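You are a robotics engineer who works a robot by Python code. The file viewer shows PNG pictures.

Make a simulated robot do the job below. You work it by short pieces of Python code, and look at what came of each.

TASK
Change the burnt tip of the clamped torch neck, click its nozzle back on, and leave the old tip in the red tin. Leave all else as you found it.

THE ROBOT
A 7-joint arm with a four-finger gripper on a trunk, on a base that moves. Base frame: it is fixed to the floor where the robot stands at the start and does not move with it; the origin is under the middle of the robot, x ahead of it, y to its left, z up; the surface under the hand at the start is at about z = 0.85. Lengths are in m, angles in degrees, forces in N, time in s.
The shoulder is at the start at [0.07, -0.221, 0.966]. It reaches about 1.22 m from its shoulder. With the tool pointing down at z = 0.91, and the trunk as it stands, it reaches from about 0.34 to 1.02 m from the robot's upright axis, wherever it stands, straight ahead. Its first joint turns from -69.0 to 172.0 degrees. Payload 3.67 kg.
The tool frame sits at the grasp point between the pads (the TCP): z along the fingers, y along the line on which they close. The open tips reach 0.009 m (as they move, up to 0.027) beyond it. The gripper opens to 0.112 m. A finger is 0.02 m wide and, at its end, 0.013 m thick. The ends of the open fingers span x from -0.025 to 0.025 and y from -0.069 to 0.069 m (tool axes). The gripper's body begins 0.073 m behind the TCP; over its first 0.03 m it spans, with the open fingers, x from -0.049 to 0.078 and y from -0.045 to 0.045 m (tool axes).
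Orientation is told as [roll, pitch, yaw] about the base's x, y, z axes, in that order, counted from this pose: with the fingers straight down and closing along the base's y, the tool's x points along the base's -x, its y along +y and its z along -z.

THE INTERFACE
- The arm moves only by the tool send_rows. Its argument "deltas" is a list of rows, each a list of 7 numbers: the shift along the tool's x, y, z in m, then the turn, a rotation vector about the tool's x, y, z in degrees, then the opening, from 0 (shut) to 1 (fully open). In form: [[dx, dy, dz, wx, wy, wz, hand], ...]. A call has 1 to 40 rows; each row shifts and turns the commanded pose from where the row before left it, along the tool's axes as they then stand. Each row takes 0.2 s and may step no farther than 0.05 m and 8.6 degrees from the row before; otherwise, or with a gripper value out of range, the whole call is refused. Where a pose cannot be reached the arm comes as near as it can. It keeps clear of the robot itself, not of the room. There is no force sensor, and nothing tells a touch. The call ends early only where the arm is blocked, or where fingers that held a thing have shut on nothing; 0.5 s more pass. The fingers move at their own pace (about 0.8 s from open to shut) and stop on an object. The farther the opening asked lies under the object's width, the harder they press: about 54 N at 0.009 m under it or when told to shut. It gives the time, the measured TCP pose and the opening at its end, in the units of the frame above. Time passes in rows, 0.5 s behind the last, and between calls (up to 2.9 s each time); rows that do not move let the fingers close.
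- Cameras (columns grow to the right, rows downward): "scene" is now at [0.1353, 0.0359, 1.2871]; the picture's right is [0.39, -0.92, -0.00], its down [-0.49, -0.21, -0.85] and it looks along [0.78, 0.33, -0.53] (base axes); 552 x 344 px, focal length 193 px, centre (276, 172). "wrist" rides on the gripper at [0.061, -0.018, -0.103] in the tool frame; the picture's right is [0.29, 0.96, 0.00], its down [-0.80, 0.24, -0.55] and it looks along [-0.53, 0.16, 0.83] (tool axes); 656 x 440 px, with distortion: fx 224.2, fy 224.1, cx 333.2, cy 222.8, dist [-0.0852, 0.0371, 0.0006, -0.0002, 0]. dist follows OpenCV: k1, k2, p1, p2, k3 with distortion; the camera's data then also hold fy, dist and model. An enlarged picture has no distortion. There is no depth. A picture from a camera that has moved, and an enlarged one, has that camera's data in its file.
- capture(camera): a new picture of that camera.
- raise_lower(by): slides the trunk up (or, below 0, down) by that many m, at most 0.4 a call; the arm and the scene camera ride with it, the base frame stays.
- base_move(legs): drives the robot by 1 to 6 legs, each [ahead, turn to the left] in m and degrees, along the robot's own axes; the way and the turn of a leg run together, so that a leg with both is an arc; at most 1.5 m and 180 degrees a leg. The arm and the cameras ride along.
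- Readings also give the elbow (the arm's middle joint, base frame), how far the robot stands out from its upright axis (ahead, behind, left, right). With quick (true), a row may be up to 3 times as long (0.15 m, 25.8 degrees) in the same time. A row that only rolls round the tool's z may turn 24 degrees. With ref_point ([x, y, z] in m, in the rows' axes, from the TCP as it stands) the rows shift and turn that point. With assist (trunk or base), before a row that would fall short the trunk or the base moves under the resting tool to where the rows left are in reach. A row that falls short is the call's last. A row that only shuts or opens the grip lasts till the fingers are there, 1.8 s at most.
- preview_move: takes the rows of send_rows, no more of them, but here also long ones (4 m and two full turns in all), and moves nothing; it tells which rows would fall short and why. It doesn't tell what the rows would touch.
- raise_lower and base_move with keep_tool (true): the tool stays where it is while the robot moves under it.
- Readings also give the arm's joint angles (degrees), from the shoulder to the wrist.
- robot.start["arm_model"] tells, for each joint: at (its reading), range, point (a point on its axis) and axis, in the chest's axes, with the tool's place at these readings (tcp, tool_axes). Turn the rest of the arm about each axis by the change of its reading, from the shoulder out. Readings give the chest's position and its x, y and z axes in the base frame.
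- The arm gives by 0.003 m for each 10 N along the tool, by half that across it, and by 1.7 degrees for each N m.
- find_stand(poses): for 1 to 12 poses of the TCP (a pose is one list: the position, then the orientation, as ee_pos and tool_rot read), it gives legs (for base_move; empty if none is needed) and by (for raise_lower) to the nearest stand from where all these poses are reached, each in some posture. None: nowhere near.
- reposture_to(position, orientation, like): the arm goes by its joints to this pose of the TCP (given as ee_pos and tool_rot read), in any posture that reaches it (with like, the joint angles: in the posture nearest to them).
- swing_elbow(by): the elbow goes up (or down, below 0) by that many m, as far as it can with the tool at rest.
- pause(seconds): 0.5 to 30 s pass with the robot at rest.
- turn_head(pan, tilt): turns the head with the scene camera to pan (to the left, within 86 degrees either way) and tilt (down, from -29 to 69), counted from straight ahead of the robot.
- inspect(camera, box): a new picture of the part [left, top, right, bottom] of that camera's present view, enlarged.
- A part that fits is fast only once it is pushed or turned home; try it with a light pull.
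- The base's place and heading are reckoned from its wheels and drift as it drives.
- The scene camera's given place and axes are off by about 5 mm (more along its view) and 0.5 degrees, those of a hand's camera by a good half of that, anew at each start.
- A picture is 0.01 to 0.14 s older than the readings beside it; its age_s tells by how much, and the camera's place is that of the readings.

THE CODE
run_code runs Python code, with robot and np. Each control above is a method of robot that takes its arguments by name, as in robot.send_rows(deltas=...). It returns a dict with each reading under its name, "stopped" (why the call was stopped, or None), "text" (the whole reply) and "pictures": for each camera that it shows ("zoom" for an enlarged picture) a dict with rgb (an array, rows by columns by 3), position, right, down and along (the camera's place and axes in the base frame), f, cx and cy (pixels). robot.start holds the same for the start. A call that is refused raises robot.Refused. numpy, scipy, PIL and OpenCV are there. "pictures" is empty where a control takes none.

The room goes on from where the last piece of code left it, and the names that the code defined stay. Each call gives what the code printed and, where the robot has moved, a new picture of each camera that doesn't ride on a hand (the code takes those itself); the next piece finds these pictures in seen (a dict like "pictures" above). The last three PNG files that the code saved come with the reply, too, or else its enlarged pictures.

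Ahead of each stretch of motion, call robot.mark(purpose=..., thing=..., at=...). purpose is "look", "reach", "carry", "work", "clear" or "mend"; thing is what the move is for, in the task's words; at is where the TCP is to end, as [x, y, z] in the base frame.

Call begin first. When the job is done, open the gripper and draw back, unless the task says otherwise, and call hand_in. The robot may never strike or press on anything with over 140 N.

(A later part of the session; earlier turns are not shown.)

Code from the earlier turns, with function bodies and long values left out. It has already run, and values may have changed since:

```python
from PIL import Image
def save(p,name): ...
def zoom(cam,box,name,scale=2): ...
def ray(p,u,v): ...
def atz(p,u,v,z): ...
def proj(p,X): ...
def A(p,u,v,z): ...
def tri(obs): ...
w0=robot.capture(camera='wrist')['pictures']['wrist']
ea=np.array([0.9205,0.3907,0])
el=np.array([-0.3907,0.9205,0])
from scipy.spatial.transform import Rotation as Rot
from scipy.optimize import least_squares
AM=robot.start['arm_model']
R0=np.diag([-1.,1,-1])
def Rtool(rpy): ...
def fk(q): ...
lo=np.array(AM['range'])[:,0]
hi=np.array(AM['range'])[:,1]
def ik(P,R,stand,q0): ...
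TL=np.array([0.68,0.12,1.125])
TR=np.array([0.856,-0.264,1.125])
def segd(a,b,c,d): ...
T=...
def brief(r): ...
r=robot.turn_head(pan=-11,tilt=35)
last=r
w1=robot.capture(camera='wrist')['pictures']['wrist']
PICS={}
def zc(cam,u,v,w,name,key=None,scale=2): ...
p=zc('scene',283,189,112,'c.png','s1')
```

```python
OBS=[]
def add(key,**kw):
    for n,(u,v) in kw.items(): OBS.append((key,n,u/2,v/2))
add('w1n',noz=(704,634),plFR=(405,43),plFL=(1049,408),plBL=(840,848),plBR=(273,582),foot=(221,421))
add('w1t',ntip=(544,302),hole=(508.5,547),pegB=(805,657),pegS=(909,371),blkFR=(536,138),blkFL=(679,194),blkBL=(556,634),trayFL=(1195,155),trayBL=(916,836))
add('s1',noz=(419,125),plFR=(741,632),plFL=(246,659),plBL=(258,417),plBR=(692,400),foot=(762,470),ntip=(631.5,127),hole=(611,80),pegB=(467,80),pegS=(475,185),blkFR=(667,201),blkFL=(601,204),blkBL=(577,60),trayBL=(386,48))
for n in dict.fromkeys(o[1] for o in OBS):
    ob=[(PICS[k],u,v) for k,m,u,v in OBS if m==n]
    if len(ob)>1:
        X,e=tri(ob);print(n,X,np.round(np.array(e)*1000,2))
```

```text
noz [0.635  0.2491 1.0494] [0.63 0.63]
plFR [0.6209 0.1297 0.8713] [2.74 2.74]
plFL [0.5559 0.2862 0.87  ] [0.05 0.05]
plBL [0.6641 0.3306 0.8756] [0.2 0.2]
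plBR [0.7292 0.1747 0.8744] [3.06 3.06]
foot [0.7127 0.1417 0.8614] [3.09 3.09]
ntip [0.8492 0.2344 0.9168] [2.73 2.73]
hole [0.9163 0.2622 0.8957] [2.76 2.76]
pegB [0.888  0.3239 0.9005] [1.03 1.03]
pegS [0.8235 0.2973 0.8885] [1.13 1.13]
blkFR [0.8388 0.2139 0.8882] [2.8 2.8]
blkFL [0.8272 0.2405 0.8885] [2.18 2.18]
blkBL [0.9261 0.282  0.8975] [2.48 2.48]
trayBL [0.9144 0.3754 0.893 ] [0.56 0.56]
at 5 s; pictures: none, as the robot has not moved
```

```python
CMD=dict(p=np.array([0.6496,0.2763,1.2000]),R=Rtool([0,0,30.13]),g=1.0)
STOPS={}
STOPS['1']=dict(r={k:v for k,v in last.items() if k!='pictures'},p=CMD['p'].copy(),R=CMD['R'].copy())
def rows_from(poses,start=None):
    c=start or CMD; p,R=c['p'].copy(),c['R'].copy(); rows=[]
    for P,Rn,g in poses:
        rows.append([*map(float,R.T@(P-p)),*map(float,np.degrees(Rot.from_matrix(R.T@Rn).as_rotvec())),float(np.clip(g,0,1))]); p,R=P,Rn
    return rows
def send(poses,key=None,show=True):
    global last
    for i in range(0,len(poses),40):
        ch=poses[i:i+40]
        r=robot.send_rows(deltas=rows_from(ch)); last=r
        CMD.update(p=np.array(ch[-1][0]).copy(),R=ch[-1][1].copy(),g=ch[-1][2])
        if r['stopped']: print('STOPPED',r['text']); break
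    if show:
        brief(r); print('meas-cmd mm',(np.array(r['ee_pos'])-CMD['p'])*1000,'rot',np.degrees(Rot.from_matrix(Rtool(r['tool_rot'])@CMD['R'].T).as_rotvec()))
    if key: STOPS[key]=dict(r={k:v for k,v in r.items() if k!='pictures'},p=CMD['p'].copy(),R=CMD['R'].copy())
    return r
def line(P,R=None,g=None,n=5,frm=None,ease=True):
    p0,Ra,g0=frm or (CMD['p'],CMD['R'],CMD['g'])
    R=Ra if R is None else R; g=g0 if g is None else g
    rv=Rot.from_matrix(Ra.T@R).as_rotvec(); out=[]
    for i in range(1,n+1):
        s=i/n
        if ease: s=0.5-0.5*np.cos(np.pi*s)
        out.append((p0+s*(np.array(P)-p0),Ra@Rot.from_rotvec(rv*s).as_matrix(),g0+s*(g-g0)))
    return out
robot.mark(purpose='reach',thing='nozzle',at=[0.636,0.249,1.02])
r=send(line([0.636,0.249,1.095],Rtool([0,0,23]),0.5,n=5),'2')
print(r['pictures'].keys())
w2=robot.capture(camera='wrist')['pictures']['wrist']
Image.fromarray(w2['rgb']).resize((1312,880),Image.LANCZOS).save('a.png')
p=zc('scene',275,165,112,'c.png','s2')
```

```text
{'stopped': None, 'clock': 7.1, 'ee_pos': [0.636, 0.25, 1.0952], 'tool_rot': [0.0, 0.2, 23.1], 'finger_gap': 0.0555, 'joint angles': [165.4, -1.3, 13.8, 110.0, -2.5, -55.6, 22.2], 'elbow': [0.3431, -0.0429, 1.5576], 'chest position': [0.0383, 0.0092, 1.0652], 'robot x, y, heading': [0.0405, 0.0074, 30.1]}
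meas-cmd mm [0.  1.  0.2] rot [-0.0783  0.184   0.1   ]
dict_keys([])
at 7 s; pictures: scene, a.png, c.png
```

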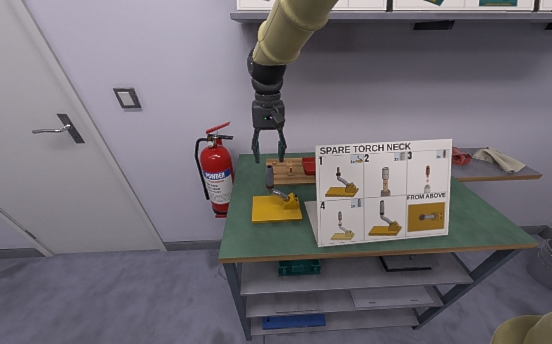

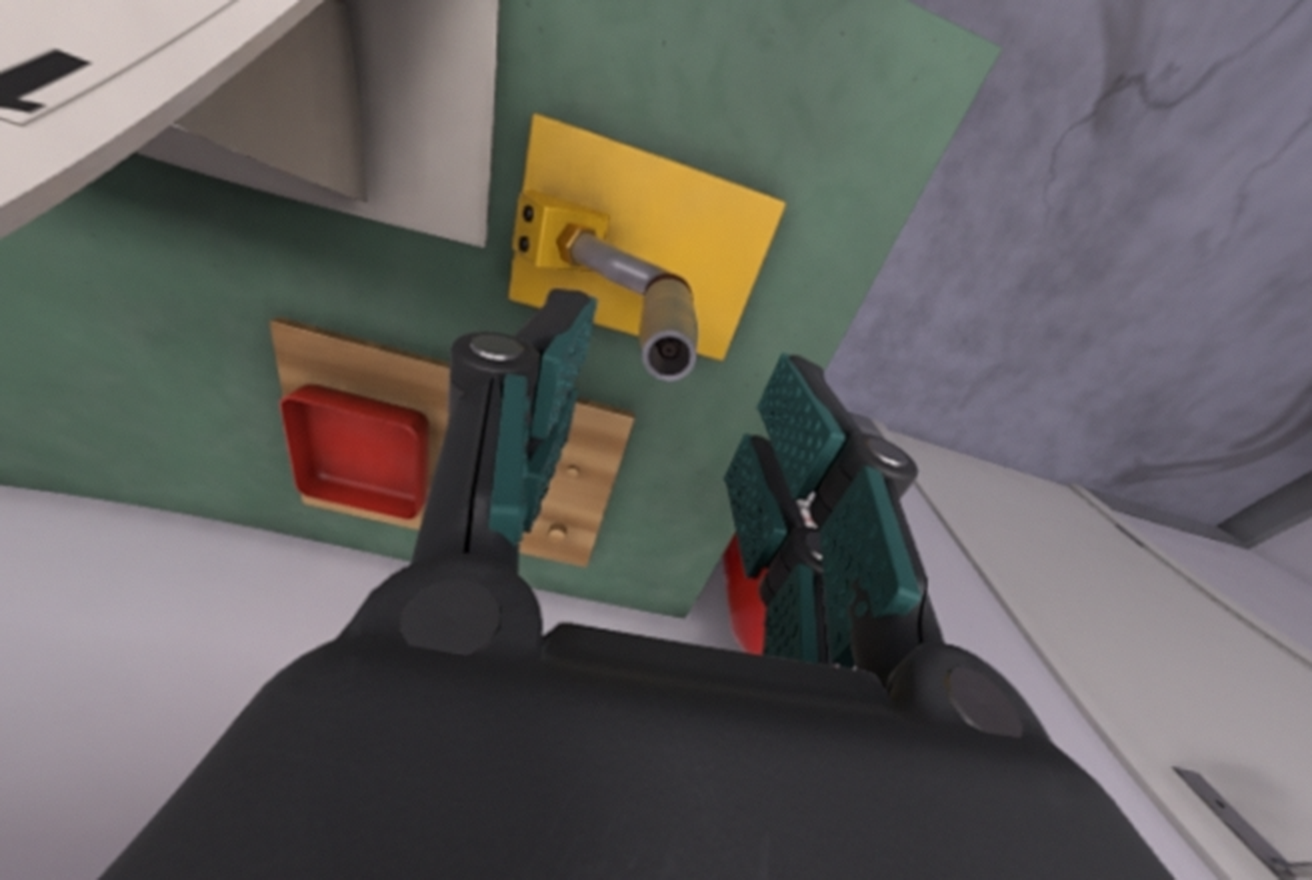

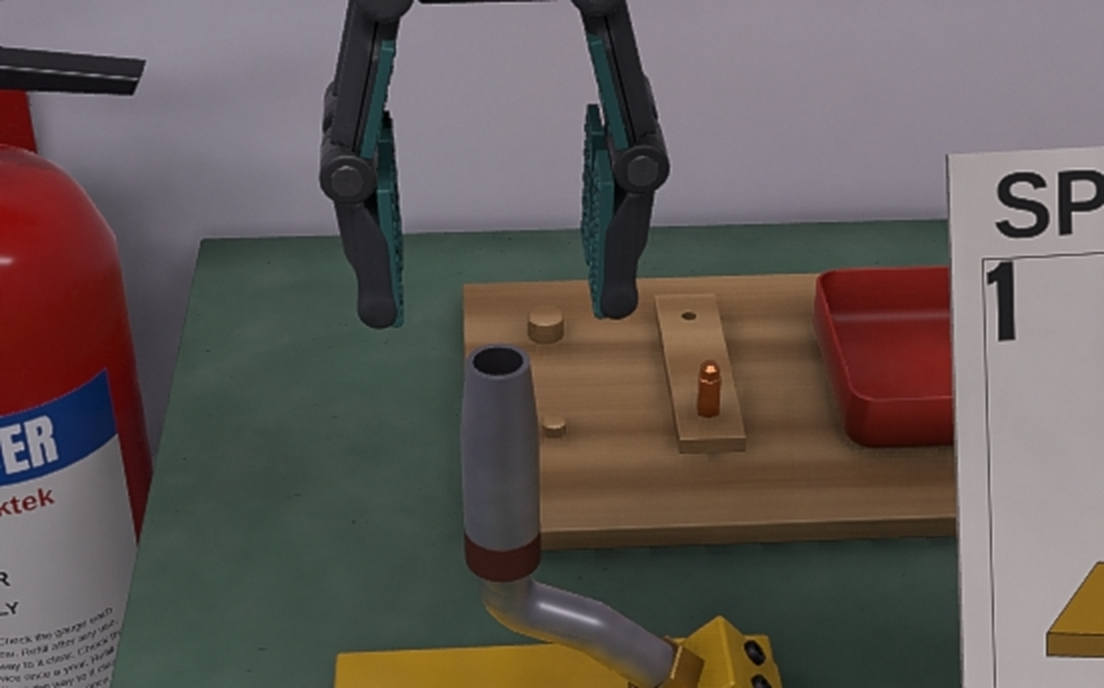

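```python
p=zc('wrist',320,125,220,'a.png','w2n')
p=zc('wrist',240,235,250,'b.png','w2t')
p=zc('wrist',345,220,260,'c.png','w2f')
```

```text
at 7 s; pictures: a.png, b.png, c.png
```

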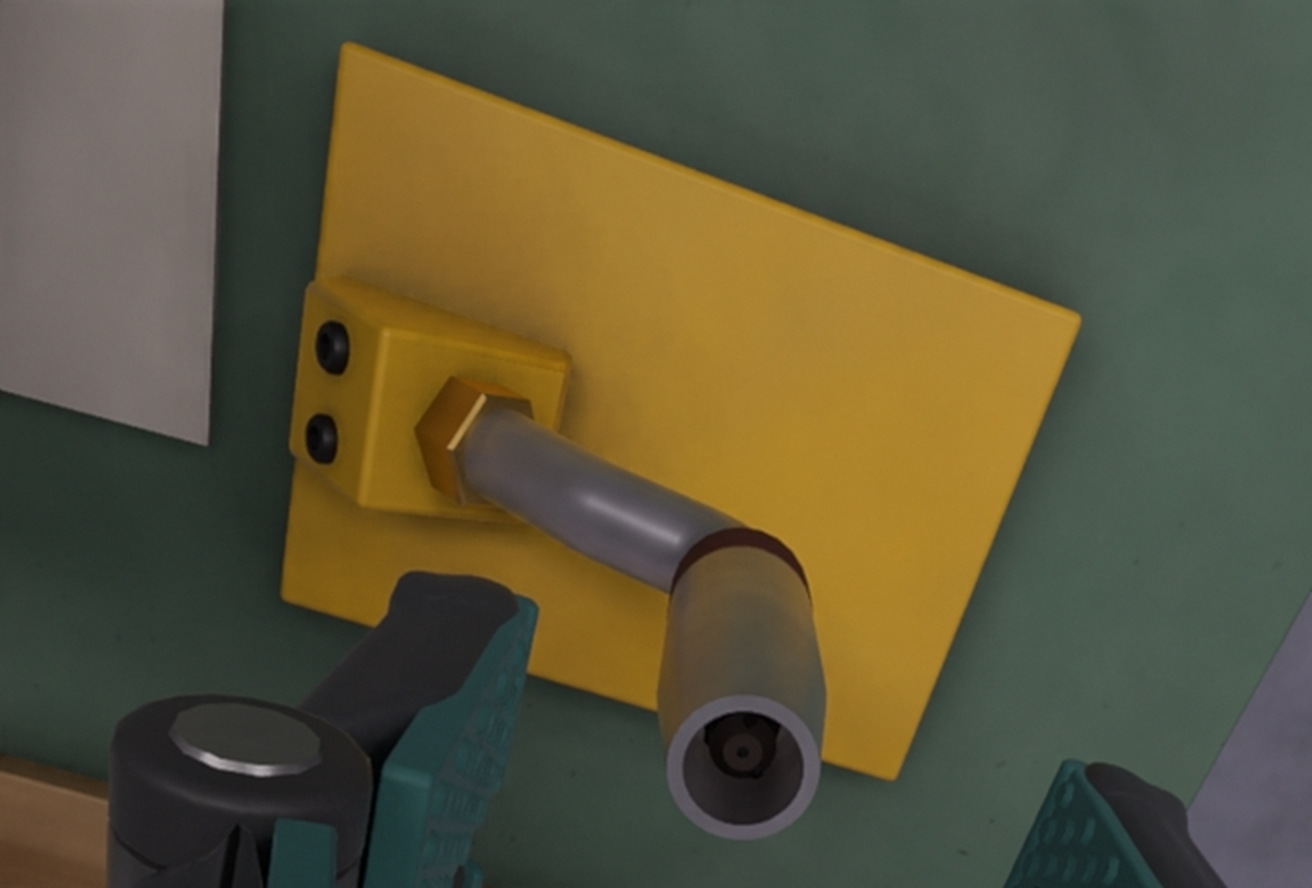

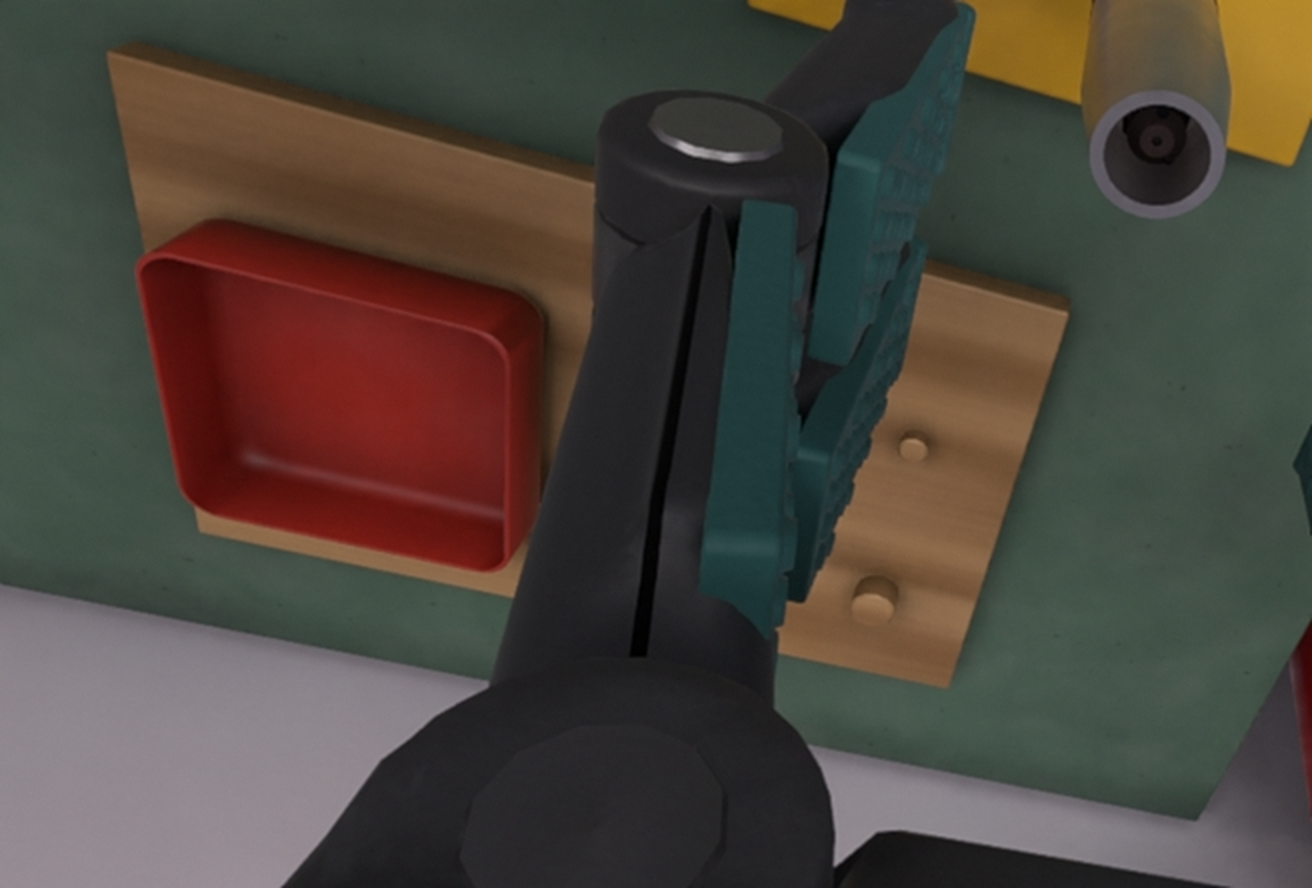

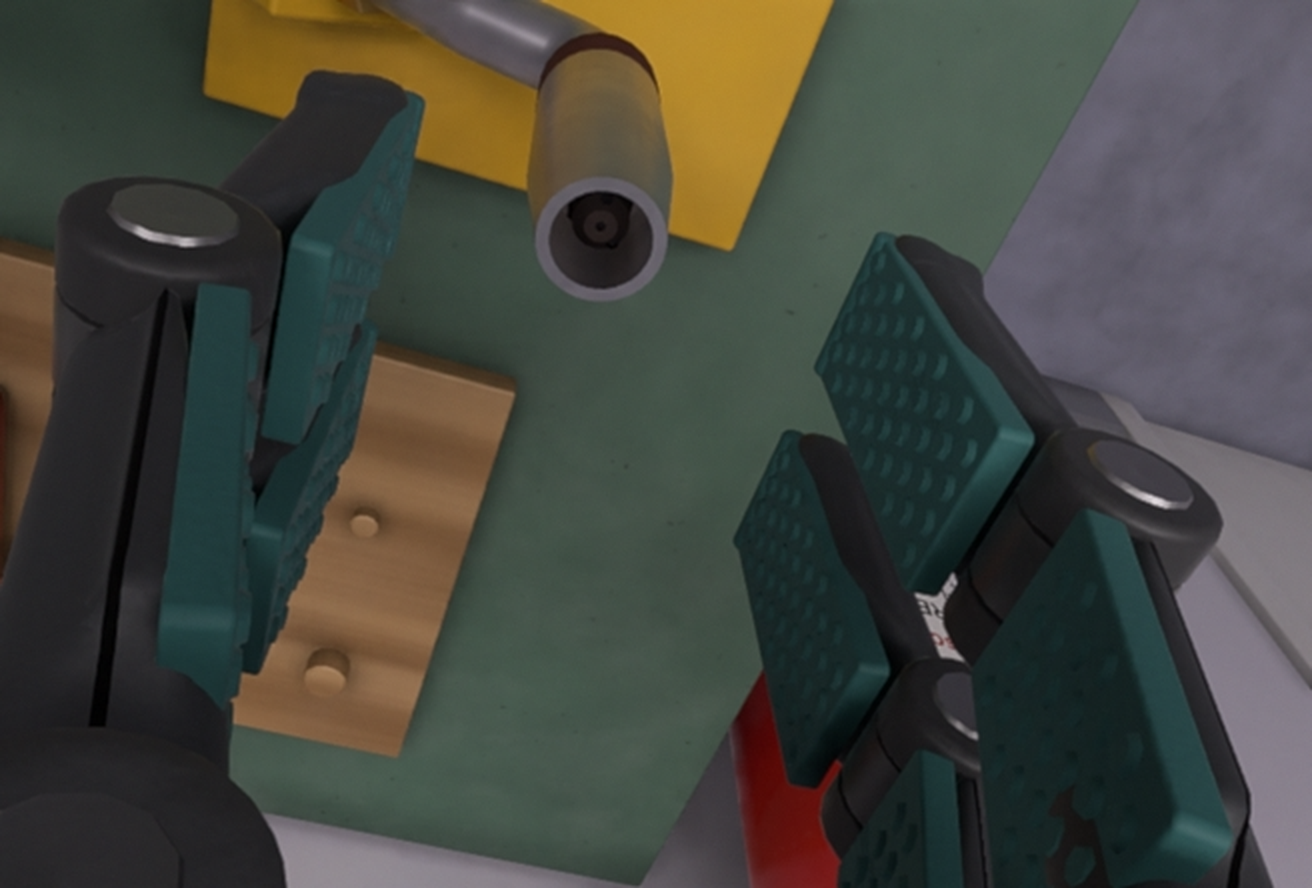

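```python
add('w2n',noz=(744,767.5),plFR=(343,40),plFL=(1083,317),plBL=(895,781),plBR=(280,599),foot=(209,446),otip=(742,752))
add('w1n',otip=(705,630))
add('w2t',pegB=(873,609),pegS=(913,449),trayFL=(1068,311),trayBL=(949,688),trayFR=(107,52),trayBR=(200,531),tabBL=(1197,820))
add('s1',tabBL=(123,3))
def camR(p): 
    M=np.array([p['right'],p['down'],p['along']]).T
    u,s,vt=np.linalg.svd(M); return u@vt
for w,r_ in ((w0,robot.start),(w1,STOPS['1']['r']),(w2,STOPS['2']['r'])):
    R=Rtool(r_['tool_rot']); print(R.T@(w['position']-r_['ee_pos']), np.degrees(Rot.from_matrix(R.T@camR(w)).as_rotvec()))
```

```text
[ 0.0605 -0.0182 -0.1021] [-28.8468 -21.406   71.0125]
[ 0.0601 -0.0187 -0.1017] [-28.9069 -21.4517  70.9971]
[ 0.0619 -0.0191 -0.1027] [-28.9451 -21.5293  71.04  ]
at 7 s; pictures: none, as the robot has not moved
```

```python
for w,k in ((w1,'1'),(w2,'2')):
    R=STOPS[k]['R']; print(R.T@(w['position']-STOPS[k]['p']), np.degrees(Rot.from_matrix(R.T@camR(w)).as_rotvec()))
for k in ('s1','s2'): print({a:b for a,b in PICS[k].items() if a!='rgb'})
for w,r_ in ((w0,robot.start),(w1,STOPS['1']['r']),(w2,STOPS['2']['r'])):
    p,R,_=fk(r_['joint angles']); C=np.array(r_['chest axes']).T
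    p=C@p+r_['chest position'];R=C@R
    print(p,R.T@(w['position']-p), np.degrees(Rot.from_matrix(R.T@camR(w)).as_rotvec()))
```

```text
[ 0.0604 -0.019  -0.1023] [-28.9029 -21.4605  71.0261]
[ 0.0611 -0.0183 -0.1031] [-28.8311 -21.331   70.9858]
{'position': array([0.1674, 0.0648, 1.382 ]), 'right': array([ 0.3274, -0.9449, -0.0002]), 'down': array([-0.5433, -0.1881, -0.8182]), 'along': array([ 0.7731,  0.268 , -0.5749]), 'f': 947.9, 'cx': 241.6, 'cy': 88.5, 'age_s': 0.041}
{'position': array([0.1674, 0.0648, 1.382 ]), 'right': array([ 0.3272, -0.9449, -0.0001]), 'down': array([-0.5433, -0.188 , -0.8182]), 'along': array([ 0.7731,  0.2678, -0.575 ]), 'f': 947.9, 'cx': 280.9, 'cy': 206.4, 'age_s': 0.038}
[ 0.662  -0.0772  1.1001] [ 0.0603 -0.0174 -0.1018] [-28.9749 -21.5309  70.9809]
[0.6491 0.2756 1.2003] [ 0.0597 -0.0185 -0.102 ] [-28.8211 -21.5233  71.0333]
[0.6358 0.2486 1.0962] [ 0.061  -0.0177 -0.1018] [-28.8019 -21.5091  70.9381]
at 7 s; pictures: none, as the robot has not moved
```

```python
MP=np.array([0.0608,-0.0183,-0.1027]); MR=Rot.from_rotvec(np.radians([-28.88,-21.44,71.01])).as_matrix()
import re
def stopof(k): return re.match(r'[ws](\d+)',k).group(1)
def toolpose(p):
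    R=camR(p)@MR.T; return np.array(p['position'])-R@MP,R
CAL=dict(w=np.zeros(6),s=np.zeros(6),st={},L={})
def corr(k,cal=None,tool=False):
    cal=cal or CAL; p=PICS[k]; q=dict(p)
    if k[0]=='w':
        P,R=toolcorr(stopof(k),cal,p)
        if tool: P,R=np.zeros(3),np.eye(3)
        pos=P+R@(MP+cal['w'][:3]); Rc=R@Rot.from_rotvec(cal['w'][3:]).as_matrix()@MR
    else:
        pos=p['position']+cal['s'][:3]; Rc=Rot.from_rotvec(cal['s'][3:]).as_matrix()@camR(p)
        if tool:
            P,R=toolcorr(stopof(k),cal); pos=R.T@(pos-P);Rc=R.T@Rc
    q.update(position=pos,right=Rc[:,0],down=Rc[:,1],along=Rc[:,2]); return q
_tp={}
def toolcorr(st,cal=None,p=None):
    cal=cal or CAL
    if st not in _tp:
        p=p or [PICS[k] for k in PICS if k[0]=='w' and stopof(k)==st][0]
        _tp[st]=toolpose(p)
    P,R=_tp[st]; e=cal['st'].get(st,np.zeros(6))
    return P+e[:3],Rot.from_rotvec(e[3:]).as_matrix()@R
SAMEZ=[['plFR','plFL','plBL','plBR'],['trayFL','trayBL','trayFR','trayBR'],['blkFR','blkFL','blkBL','blkBR','hole']]
EXTRA=[]
def BA(verbose=True,sp=0.0003,sr=0.05,init={}):
    names=[n for n in dict.fromkeys(o[1] for o in OBS) if len({(o[0][0],stopof(o[0]) if o[0][0]=='w' else '') for o in OBS if o[1]==n})>1 or n in init or n in CAL['L']]
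    sts=sorted({stopof(o[0]) for o in OBS if o[0][0]=='w'},key=int)
    L0=[init[n] if n in init else CAL['L'][n] if n in CAL['L'] else tri([(corr(k,tool=n.startswith('T_')),u,v) for k,m,u,v in OBS if m==n])[0] for n in names]
    x0=np.r_[CAL['w'],CAL['s'],np.concatenate([CAL['st'].get(s,np.zeros(6)) for s in sts]),np.concatenate(L0)]
    def un(x):
        return dict(w=x[:6],s=x[6:12],st={s:x[12+6*i:18+6*i] for i,s in enumerate(sts)},L={n:x[12+6*len(sts)+3*i:15+6*len(sts)+3*i] for i,n in enumerate(names)})
    ob=[o for o in OBS if o[1] in names]
    def f(x):
        c=un(x);cams={};res=[]
        for k,n,u,v in ob:
            t=n.startswith('T_')
            if (k,t) not in cams: cams[k,t]=corr(k,c,t)
            res+=list((proj(cams[k,t],c['L'][n])-[u,v])/0.7)
        res+=list(c['w'][:3]/0.003)+list(c['w'][3:]/np.radians(.3))+list(c['s'][:3]/0.006)+list(c['s'][3:]/np.radians(.5))
        for s in sts: res+=list(c['st'][s][:3]/sp)+list(c['st'][s][3:]/np.radians(sr))
        for g in SAMEZ:
            z=np.array([c['L'][n][2] for n in g if n in names])
            if len(z): res+=list((z-z.mean())/0.0003)
        for e in EXTRA: res+=list(np.atleast_1d(e(c)))
        return np.array(res)
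    s=least_squares(f,x0,x_scale=0.001,loss='soft_l1',f_scale=2.5)
    CAL.update(un(s.x)); sd=un(np.sqrt(np.diag(np.linalg.pinv(s.jac.T@s.jac))))
    if verbose:
        print('cost',s.cost,len(s.fun)-len(x0))
        for c in 'ws': print(c,CAL[c][:3]*1000,np.degrees(CAL[c][3:]),'sd',sd[c][:3]*1000,np.degrees(sd[c][3:]))
        for t in sts: print(' st',t,(CAL['st'][t][:3]*1000).round(2),np.degrees(CAL['st'][t][3:]).round(2))
        for n in names: print(n,CAL['L'][n],(sd['L'][n]*1000).round(1))
        for i,o in enumerate(ob):
            e=s.fun[2*i:2*i+2]*.7
            if np.linalg.norm(e)>1.3: print('  res',o[:2],e.round(1))
BA()
```

```text
cost 11.975744215554741 45
w [ 1.6676  0.2384 -1.4878] [-0.099  0.    -0.026] sd [2.5978 2.5725 2.8471] [0.183  0.1794 0.2469]
s [ 9.336   5.4346 -6.2661] [-0.1067  0.7618 -0.0432] sd [3.4668 3.2225 3.5673] [0.1879 0.2118 0.2527]
 st 1 [-0.07  0.03  0.13] [-0.03 -0.01 -0.01]
 st 2 [ 0.05 -0.04 -0.11] [0.03 0.01 0.01]
noz [0.6339 0.2504 1.0413] [2.8 2.6 3.2]
plFR [0.6183 0.1304 0.8657] [2.9 2.9 3.9]
plFL [0.5532 0.2871 0.8656] [2.8 2.7 3.9]
plBL [0.6637 0.3332 0.8656] [3.  2.8 3.9]
plBR [0.729  0.176  0.8655] [3.3 2.9 3.9]
foot [0.7121 0.1426 0.8526] [3.2 2.9 4. ]
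ntip [0.8584 0.2372 0.8982] [3.7 3.1 4. ]
hole [0.9326 0.267  0.8713] [4.1 3.3 4. ]
pegB [0.9039 0.3311 0.8759] [4.  3.3 4.2]
pegS [0.8321 0.3019 0.8689] [3.6 3.1 4. ]
blkFR [0.8456 0.2159 0.8712] [3.7 3.1 4. ]
blkFL [0.8342 0.2431 0.8712] [3.6 3.1 4. ]
blkBL [0.9447 0.288  0.8713] [4.1 3.4 4. ]
trayFL [0.7523 0.3119 0.8636] [3.3 2.9 4.2]
trayBL [0.9357 0.387  0.8637] [4.2 3.5 4.2]
otip [0.634  0.2504 1.0356] [2.8 2.6 3.3]
tabBL [0.9507 0.5452 0.8514] [6.2 5.2 5.7]
at 7 s; pictures: none, as the robot has not moved
```

```python
add('w2f',T_a1=(424,96),T_b1=(879,232),T_b2=(814,369),T_b3=(786,430),T_b4=(733,541),T_a3=(377,324),T_ka=(174,212),T_kb=(1141,472))
add('s2',T_ka=(644,168),T_kb=(347,181))
def fing(c):
    L=c['L'];a1,a3,b1,b2,b3,b4,ka,kb=[L['T_'+n] for n in('a1','a3','b1','b2','b3','b4','ka','kb')]
    m=np.array([1,-1,1]);mx=np.array([-1,1,1])
    return np.r_[(a1*m-b1)/1e-4,(a3*m-b3)/1e-4,(b1*mx-b4)/1e-4,(b2*mx-b3)/1e-4,(b1-b2)[1:]/1e-4,(ka*m-kb)/1e-4,(b1[0]-.025)/7e-4,(b1[1]-.0285)/5e-4,(b1[2]-.0245)/.002]
EXTRA[:]=[fing]
BA(init=dict(T_a1=[.025,-.028,.025],T_a3=[-.005,-.028,.025],T_b1=[.025,.028,.025],T_b2=[.005,.028,.025],T_b3=[-.005,.028,.025],T_b4=[-.025,.028,.025]))
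P,R=toolcorr('2');print(P,R.T@(CAL['L']['noz']-P))
```

```text
cost 13.989023914359544 61
w [ 2.8179 -1.8409 -0.1194] [-0.1564  0.0496  0.0448] sd [0.6777 0.3773 1.7774] [0.1461 0.1661 0.1115]
s [ 8.6842  3.8474 -6.0359] [-0.1252  0.8681 -0.1272] sd [2.8217 1.8318 2.6084] [0.1527 0.1765 0.1386]
 st 1 [-0.12  0.02  0.14] [-0.03 -0.01 -0.01]
 st 2 [ 0.1  -0.03 -0.13] [0.03 0.01 0.01]
noz [0.6335 0.2481 1.0401] [0.5 0.5 2. ]
plFR [0.6176 0.1282 0.8642] [0.9 1.1 2.6]
plFL [0.5527 0.2851 0.864 ] [0.9 0.9 2.6]
plBL [0.6633 0.331  0.864 ] [1.  1.1 2.6]
plBR [0.7284 0.1737 0.8639] [1.1 1.  2.6]
foot [0.7114 0.1402 0.8509] [1.1 1.1 2.9]
ntip [0.8579 0.2347 0.8965] [1.8 1.1 2.9]
hole [0.9321 0.2643 0.8695] [2.1 1.2 2.9]
pegB [0.9035 0.3286 0.8741] [2.2 1.3 3.1]
pegS [0.8317 0.2994 0.8672] [1.7 1.2 2.9]
blkFR [0.8451 0.2134 0.8695] [1.6 1.1 2.8]
blkFL [0.8337 0.2406 0.8695] [1.5 1.1 2.8]
blkBL [0.9442 0.2854 0.8695] [2.2 1.3 2.9]
trayFL [0.7519 0.3096 0.8618] [1.3 1.1 3.2]
trayBL [0.9354 0.3845 0.8618] [2.4 1.6 3.2]
otip [0.6337 0.2481 1.0341] [0.6 0.6 2.3]
tabBL [0.9511 0.5432 0.8491] [4.9 4.2 4.7]
T_a1 [ 0.0251 -0.0284  0.0239] [0.3 0.3 1.7]
T_b1 [0.0251 0.0284 0.0239] [0.2 0.3 1.7]
T_b2 [0.005  0.0284 0.0239] [0.1 0.3 1.7]
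T_b3 [-0.005   0.0284  0.0239] [0.1 0.3 1.7]
T_b4 [-0.0251  0.0284  0.0239] [0.3 0.3 1.7]
T_a3 [-0.005  -0.0283  0.0239] [0.2 0.3 1.7]
T_ka [ 0.0258 -0.0416 -0.024 ] [0.5 0.3 1.7]
T_kb [ 0.0258  0.0415 -0.024 ] [0.5 0.3 1.7]
  res ('s1', 'plBR') [-1.  -0.9]
[0.6356 0.2489 1.0952] [0.0021 0.0001 0.0551]
at 7 s; pictures: none, as the robot has not moved
```

```python
NECK=np.array([0.6335,0.2481])
off=CMD['p']-toolcorr('2')[0]; print(off)
robot.mark(purpose='reach',thing='nozzle',at=[0.6335,0.2481,1.012])
ps=line(np.r_[NECK,1.012]+off*0.7,None,0.36,n=5)
ps+=[(ps[-1][0],ps[-1][1],0.1)]
r=send(ps,'3')
p=zc('wrist',345,240,280,'a.png','w3f')
p=zc('scene',275,182,92,'c.png','s3')
```

```text
[ 0.0004  0.0001 -0.0002]
{'stopped': None, 'clock': 8.9, 'ee_pos': [0.6324, 0.2486, 1.0136], 'tool_rot': [0.1, 0.2, 22.9], 'finger_gap': 0.023, 'joint angles': [160.4, -2.7, 13.3, 114.5, -2.6, -45.9, 22.3], 'elbow': [0.3749, -0.0161, 1.5408], 'chest position': [0.0384, 0.0093, 1.0652], 'robot x, y, heading': [0.0405, 0.0074, 30.1]}
meas-cmd mm [-1.3774  0.4046  1.7166] rot [ 0.0141  0.2232 -0.1002]
at 9 s; pictures: scene, a.png, c.png
```

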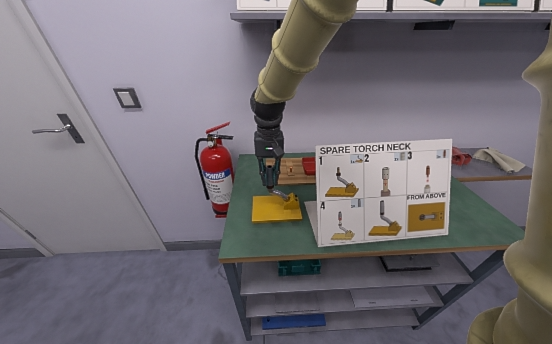

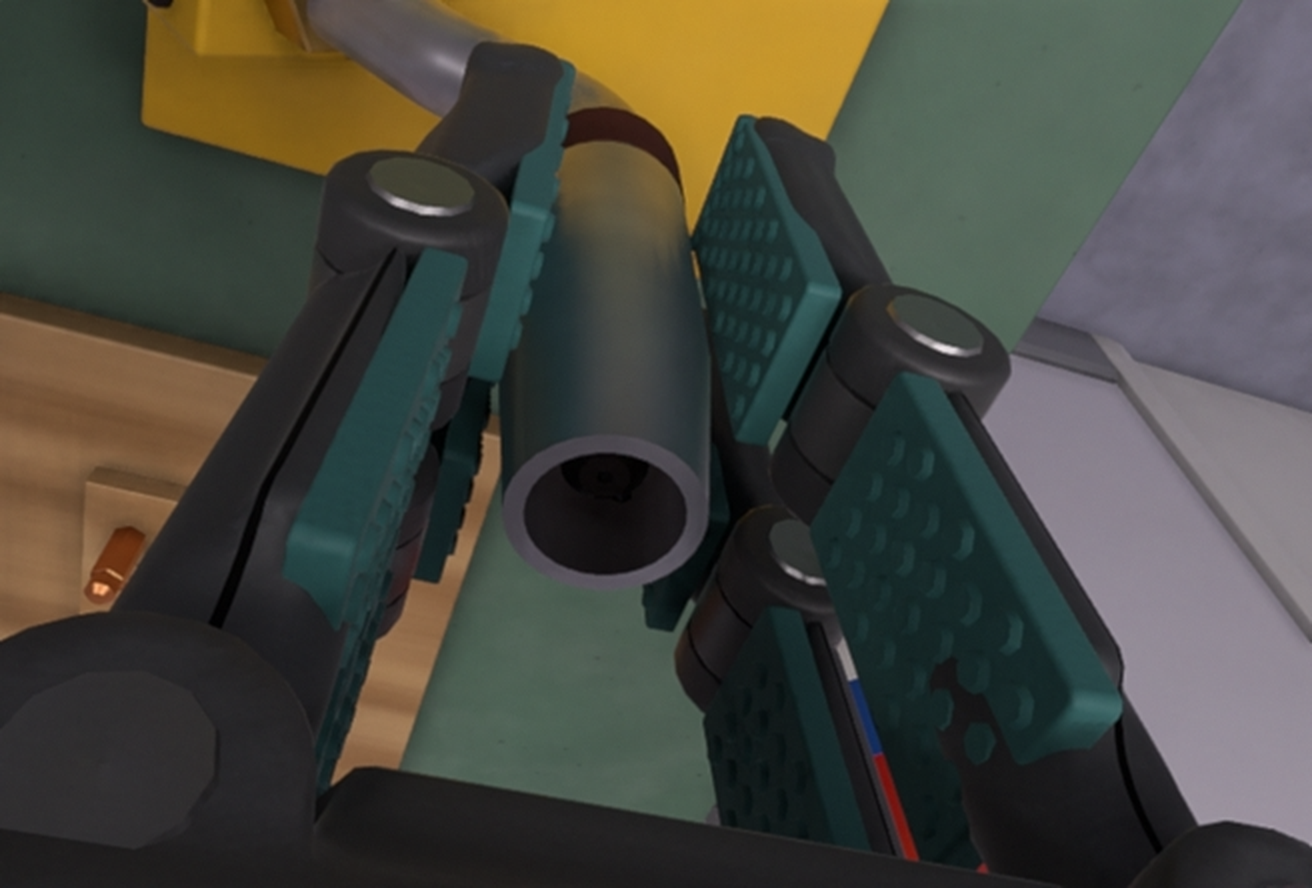

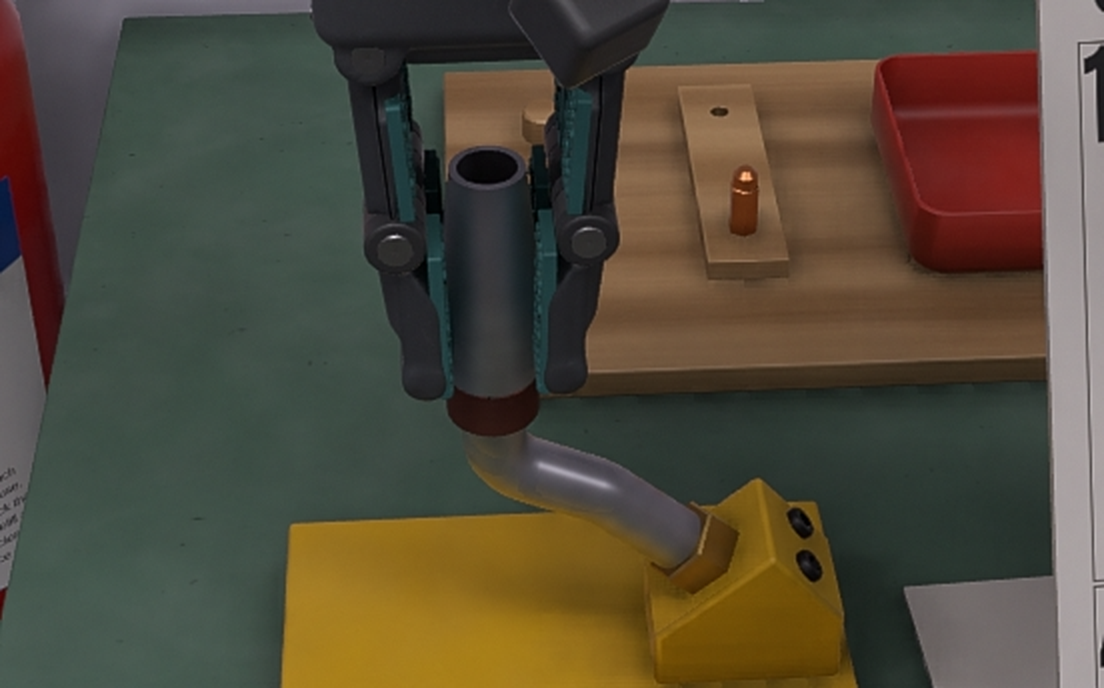

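```python
add('w3f',noz=(605,511),otip=(604,477),ntip=(98,594),plBR=(141,124),blkFR=(86,481))
print(toolcorr('3')[0]-CMD['p'])
robot.mark(purpose='work',thing='nozzle',at=[0.6335,0.2481,1.095])
r=send(line(CMD['p']+[0,0,0.02],n=5),'4')
p=zc('wrist',345,240,280,'a.png','w4f')
p=zc('scene',275,182,92,'c.png','s4')
print(toolcorr('4')[0]-CMD['p'])
```

```text
[0.0002 0.0002 0.0004]
{'stopped': None, 'clock': 10.4, 'ee_pos': [0.6337, 0.2494, 1.036], 'tool_rot': [0.1, 0.2, 23.0], 'finger_gap': 0.023, 'joint angles': [162.0, -2.3, 13.5, 113.4, -2.5, -48.7, 22.2], 'elbow': [0.3637, -0.0226, 1.5486], 'chest position': [0.0385, 0.0093, 1.0653], 'robot x, y, heading': [0.0405, 0.0074, 30.1]}
meas-cmd mm [-0.0774  1.2046  4.1166] rot [ 0.0139  0.2232 -0.0002]
[0.0003 0.0015 0.0051]
at 10 s; pictures: scene, a.png, c.png
```

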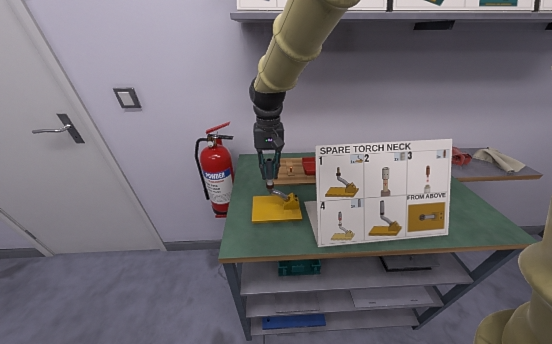

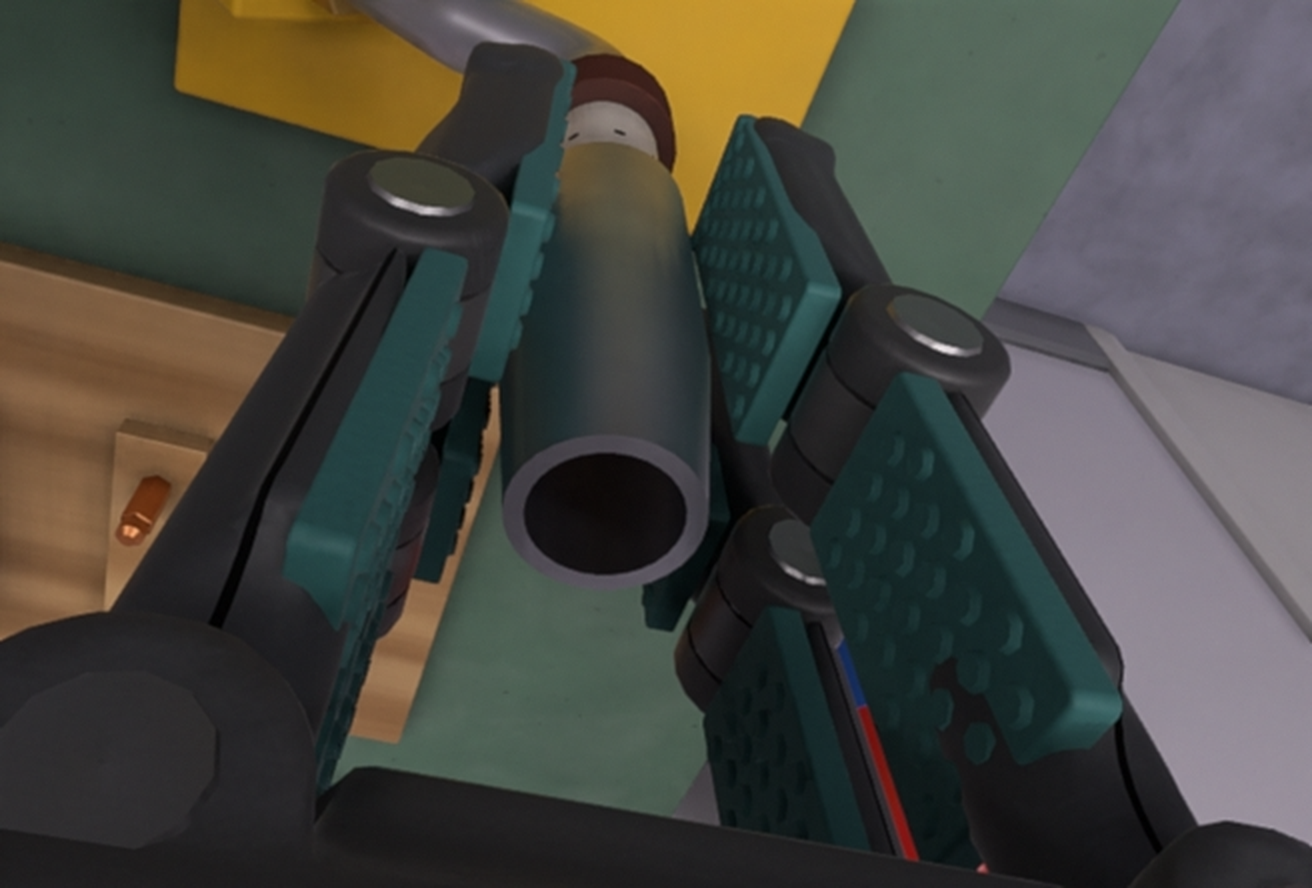

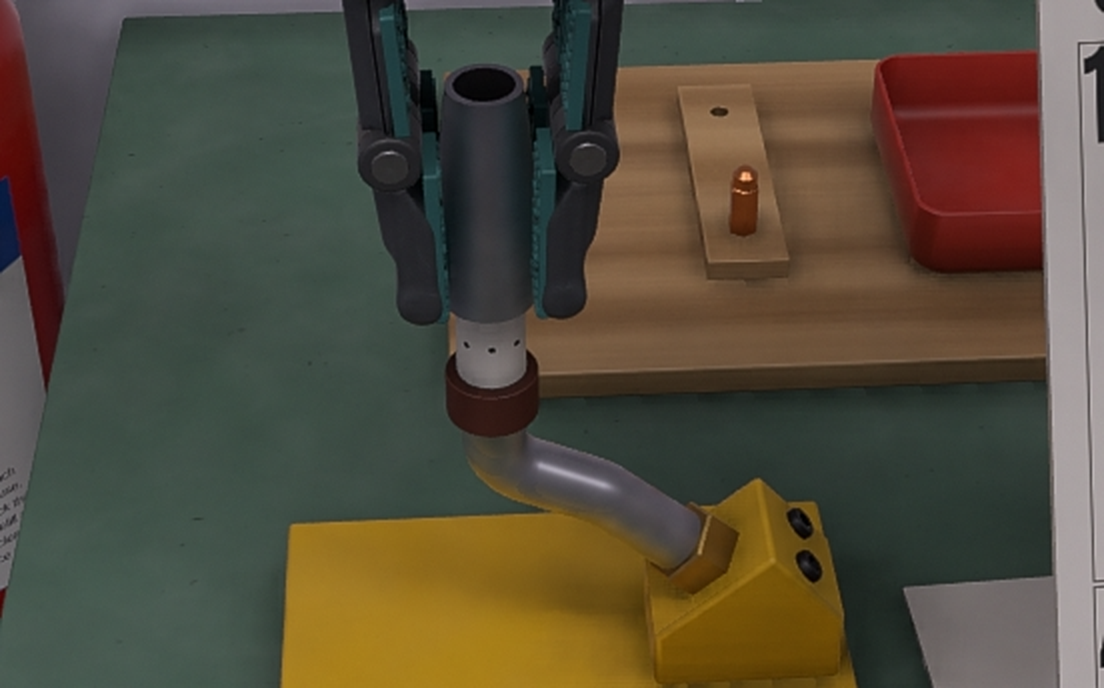

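```python
print(last['text'])
from scipy.interpolate import BSpline
def curve(pts,n,R=None,g=None,rs=(0,1),gs=(0,1),frm=None,yaw=None):
    p0,Ra,g0=frm or (CMD['p'],CMD['R'],CMD['g'])
    R=Ra if R is None else R; g=g0 if g is None else g
    c=np.array([p0]+[np.array(p,float) for p in pts]);k=2
    t=np.r_[[0]*k,np.linspace(0,1,len(c)-k+1),[1]*k]
    X=BSpline(t,c,k)(np.linspace(0,1,600));d=np.r_[0,np.cumsum(np.linalg.norm(np.diff(X,axis=0),axis=1))]
    rv=Rot.from_matrix(R@Ra.T).as_rotvec() if yaw is None else np.radians([0,0,yaw]);out=[]
    for i in range(1,n+1):
        u=i/n; s=0.25*u+0.75*(0.5-0.5*np.cos(np.pi*u))
        P=np.array([np.interp(s*d[-1],d,X[:,j]) for j in range(3)])
        a=np.clip((u-rs[0])/(rs[1]-rs[0]),0,1);b=np.clip((u-gs[0])/(gs[1]-gs[0]),0,1)
        out.append((P,Rot.from_rotvec(rv*a).as_matrix()@Ra,g0+b*(g-g0)))
    return out
PEG=CAL['L']['pegB'][:2].copy()
c=CMD['p'][:2]
ps=curve([np.r_[c,1.08],np.r_[c,1.102],np.r_[c+0.3*(PEG-c),1.085],np.r_[PEG,0.98],np.r_[PEG,0.935]],16)
for p_ in ps: print(p_[0])
print(robot.preview_move(deltas=rows_from(ps))['text'])
```

```text
clock: 10.4
ee_pos: [0.6337, 0.2494, 1.036]
tool_rot: [0.1, 0.2, 23.0]
finger_gap: 0.023
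joint angles: [162.0, -2.3, 13.5, 113.4, -2.5, -48.7, 22.2]
elbow: [0.3637, -0.0226, 1.5486]
joints allow a turn about the tool's z of: [50.0, -250.0]
trunk travel left (down, up): [-0.513, 0.327]
robot x, y, heading: [0.0405, 0.0074, 30.1]
stands out: [0.7, 0.28, 0.3, 0.3]
chest position: [0.0385, 0.0093, 1.0653]
chest axes: [[0.8651, 0.5016, -0.0004], [-0.5016, 0.8651, 0.0003], [0.0004, 0.0, 1.0]]
head pan, tilt: [-11.0, 35.1]
[0.6338 0.2482 1.0411]
[0.6338 0.2482 1.056 ]
[0.6338 0.2482 1.0762]
[0.6408 0.2503 1.0968]
[0.6686 0.2586 1.0946]
[0.6985 0.2675 1.0863]
[0.7293 0.2767 1.0735]
[0.7604 0.2859 1.0585]
[0.791  0.295  1.0424]
[0.8203 0.3038 1.0261]
[0.8468 0.3117 1.0093]
[0.8693 0.3183 0.992 ]
[0.8865 0.3235 0.9746]
[0.8976 0.3268 0.958 ]
[0.9026 0.3283 0.9441]
[0.9035 0.3286 0.935 ]
every row is in reach
at 10 s; pictures: scene
```

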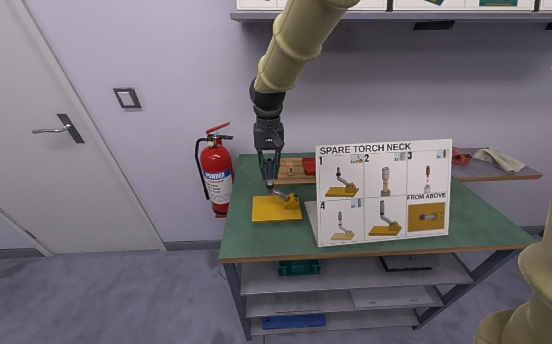

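```python
robot.mark(purpose='carry',thing='nozzle',at=[0.9035,0.3286,0.904])
R_,g_=CMD['R'],CMD['g']
ps=[(np.r_[c,z],R_,g_) for z in (1.042,1.059,1.077,1.092)]
ps+=curve([np.r_[c,1.103],np.r_[c+0.3*(PEG-c),1.09],np.r_[PEG,0.98],np.r_[PEG,0.935]],13,frm=ps[-1])
r=send(ps,'5')
p=zc('wrist',320,190,400,'a.png','w5f')
p=zc('scene',275,172,92,'c.png','s5')
w=robot.capture(camera='wrist')['pictures']['wrist']
Image.fromarray(w['rgb']).resize((1312,880),Image.LANCZOS).save('b.png')
print(toolcorr('5')[0]-CMD['p'])
```

```text
{'stopped': None, 'clock': 14.2, 'ee_pos': [0.9037, 0.3293, 0.9349], 'tool_rot': [0.1, 0.3, 23.0], 'finger_gap': 0.023, 'joint angles': [131.0, -0.1, 7.4, 73.2, -6.4, -58.3, 15.4], 'elbow': [0.5668, 0.0666, 1.3815], 'chest position': [0.0387, 0.0093, 1.0654], 'robot x, y, heading': [0.0405, 0.0074, 30.1]}
meas-cmd mm [ 0.1537  0.7422 -0.1   ] rot [-0.0252  0.3152 -0.0003]
[ 0.0004  0.0004 -0.0001]
at 14 s; pictures: scene, a.png, c.png, b.png
```

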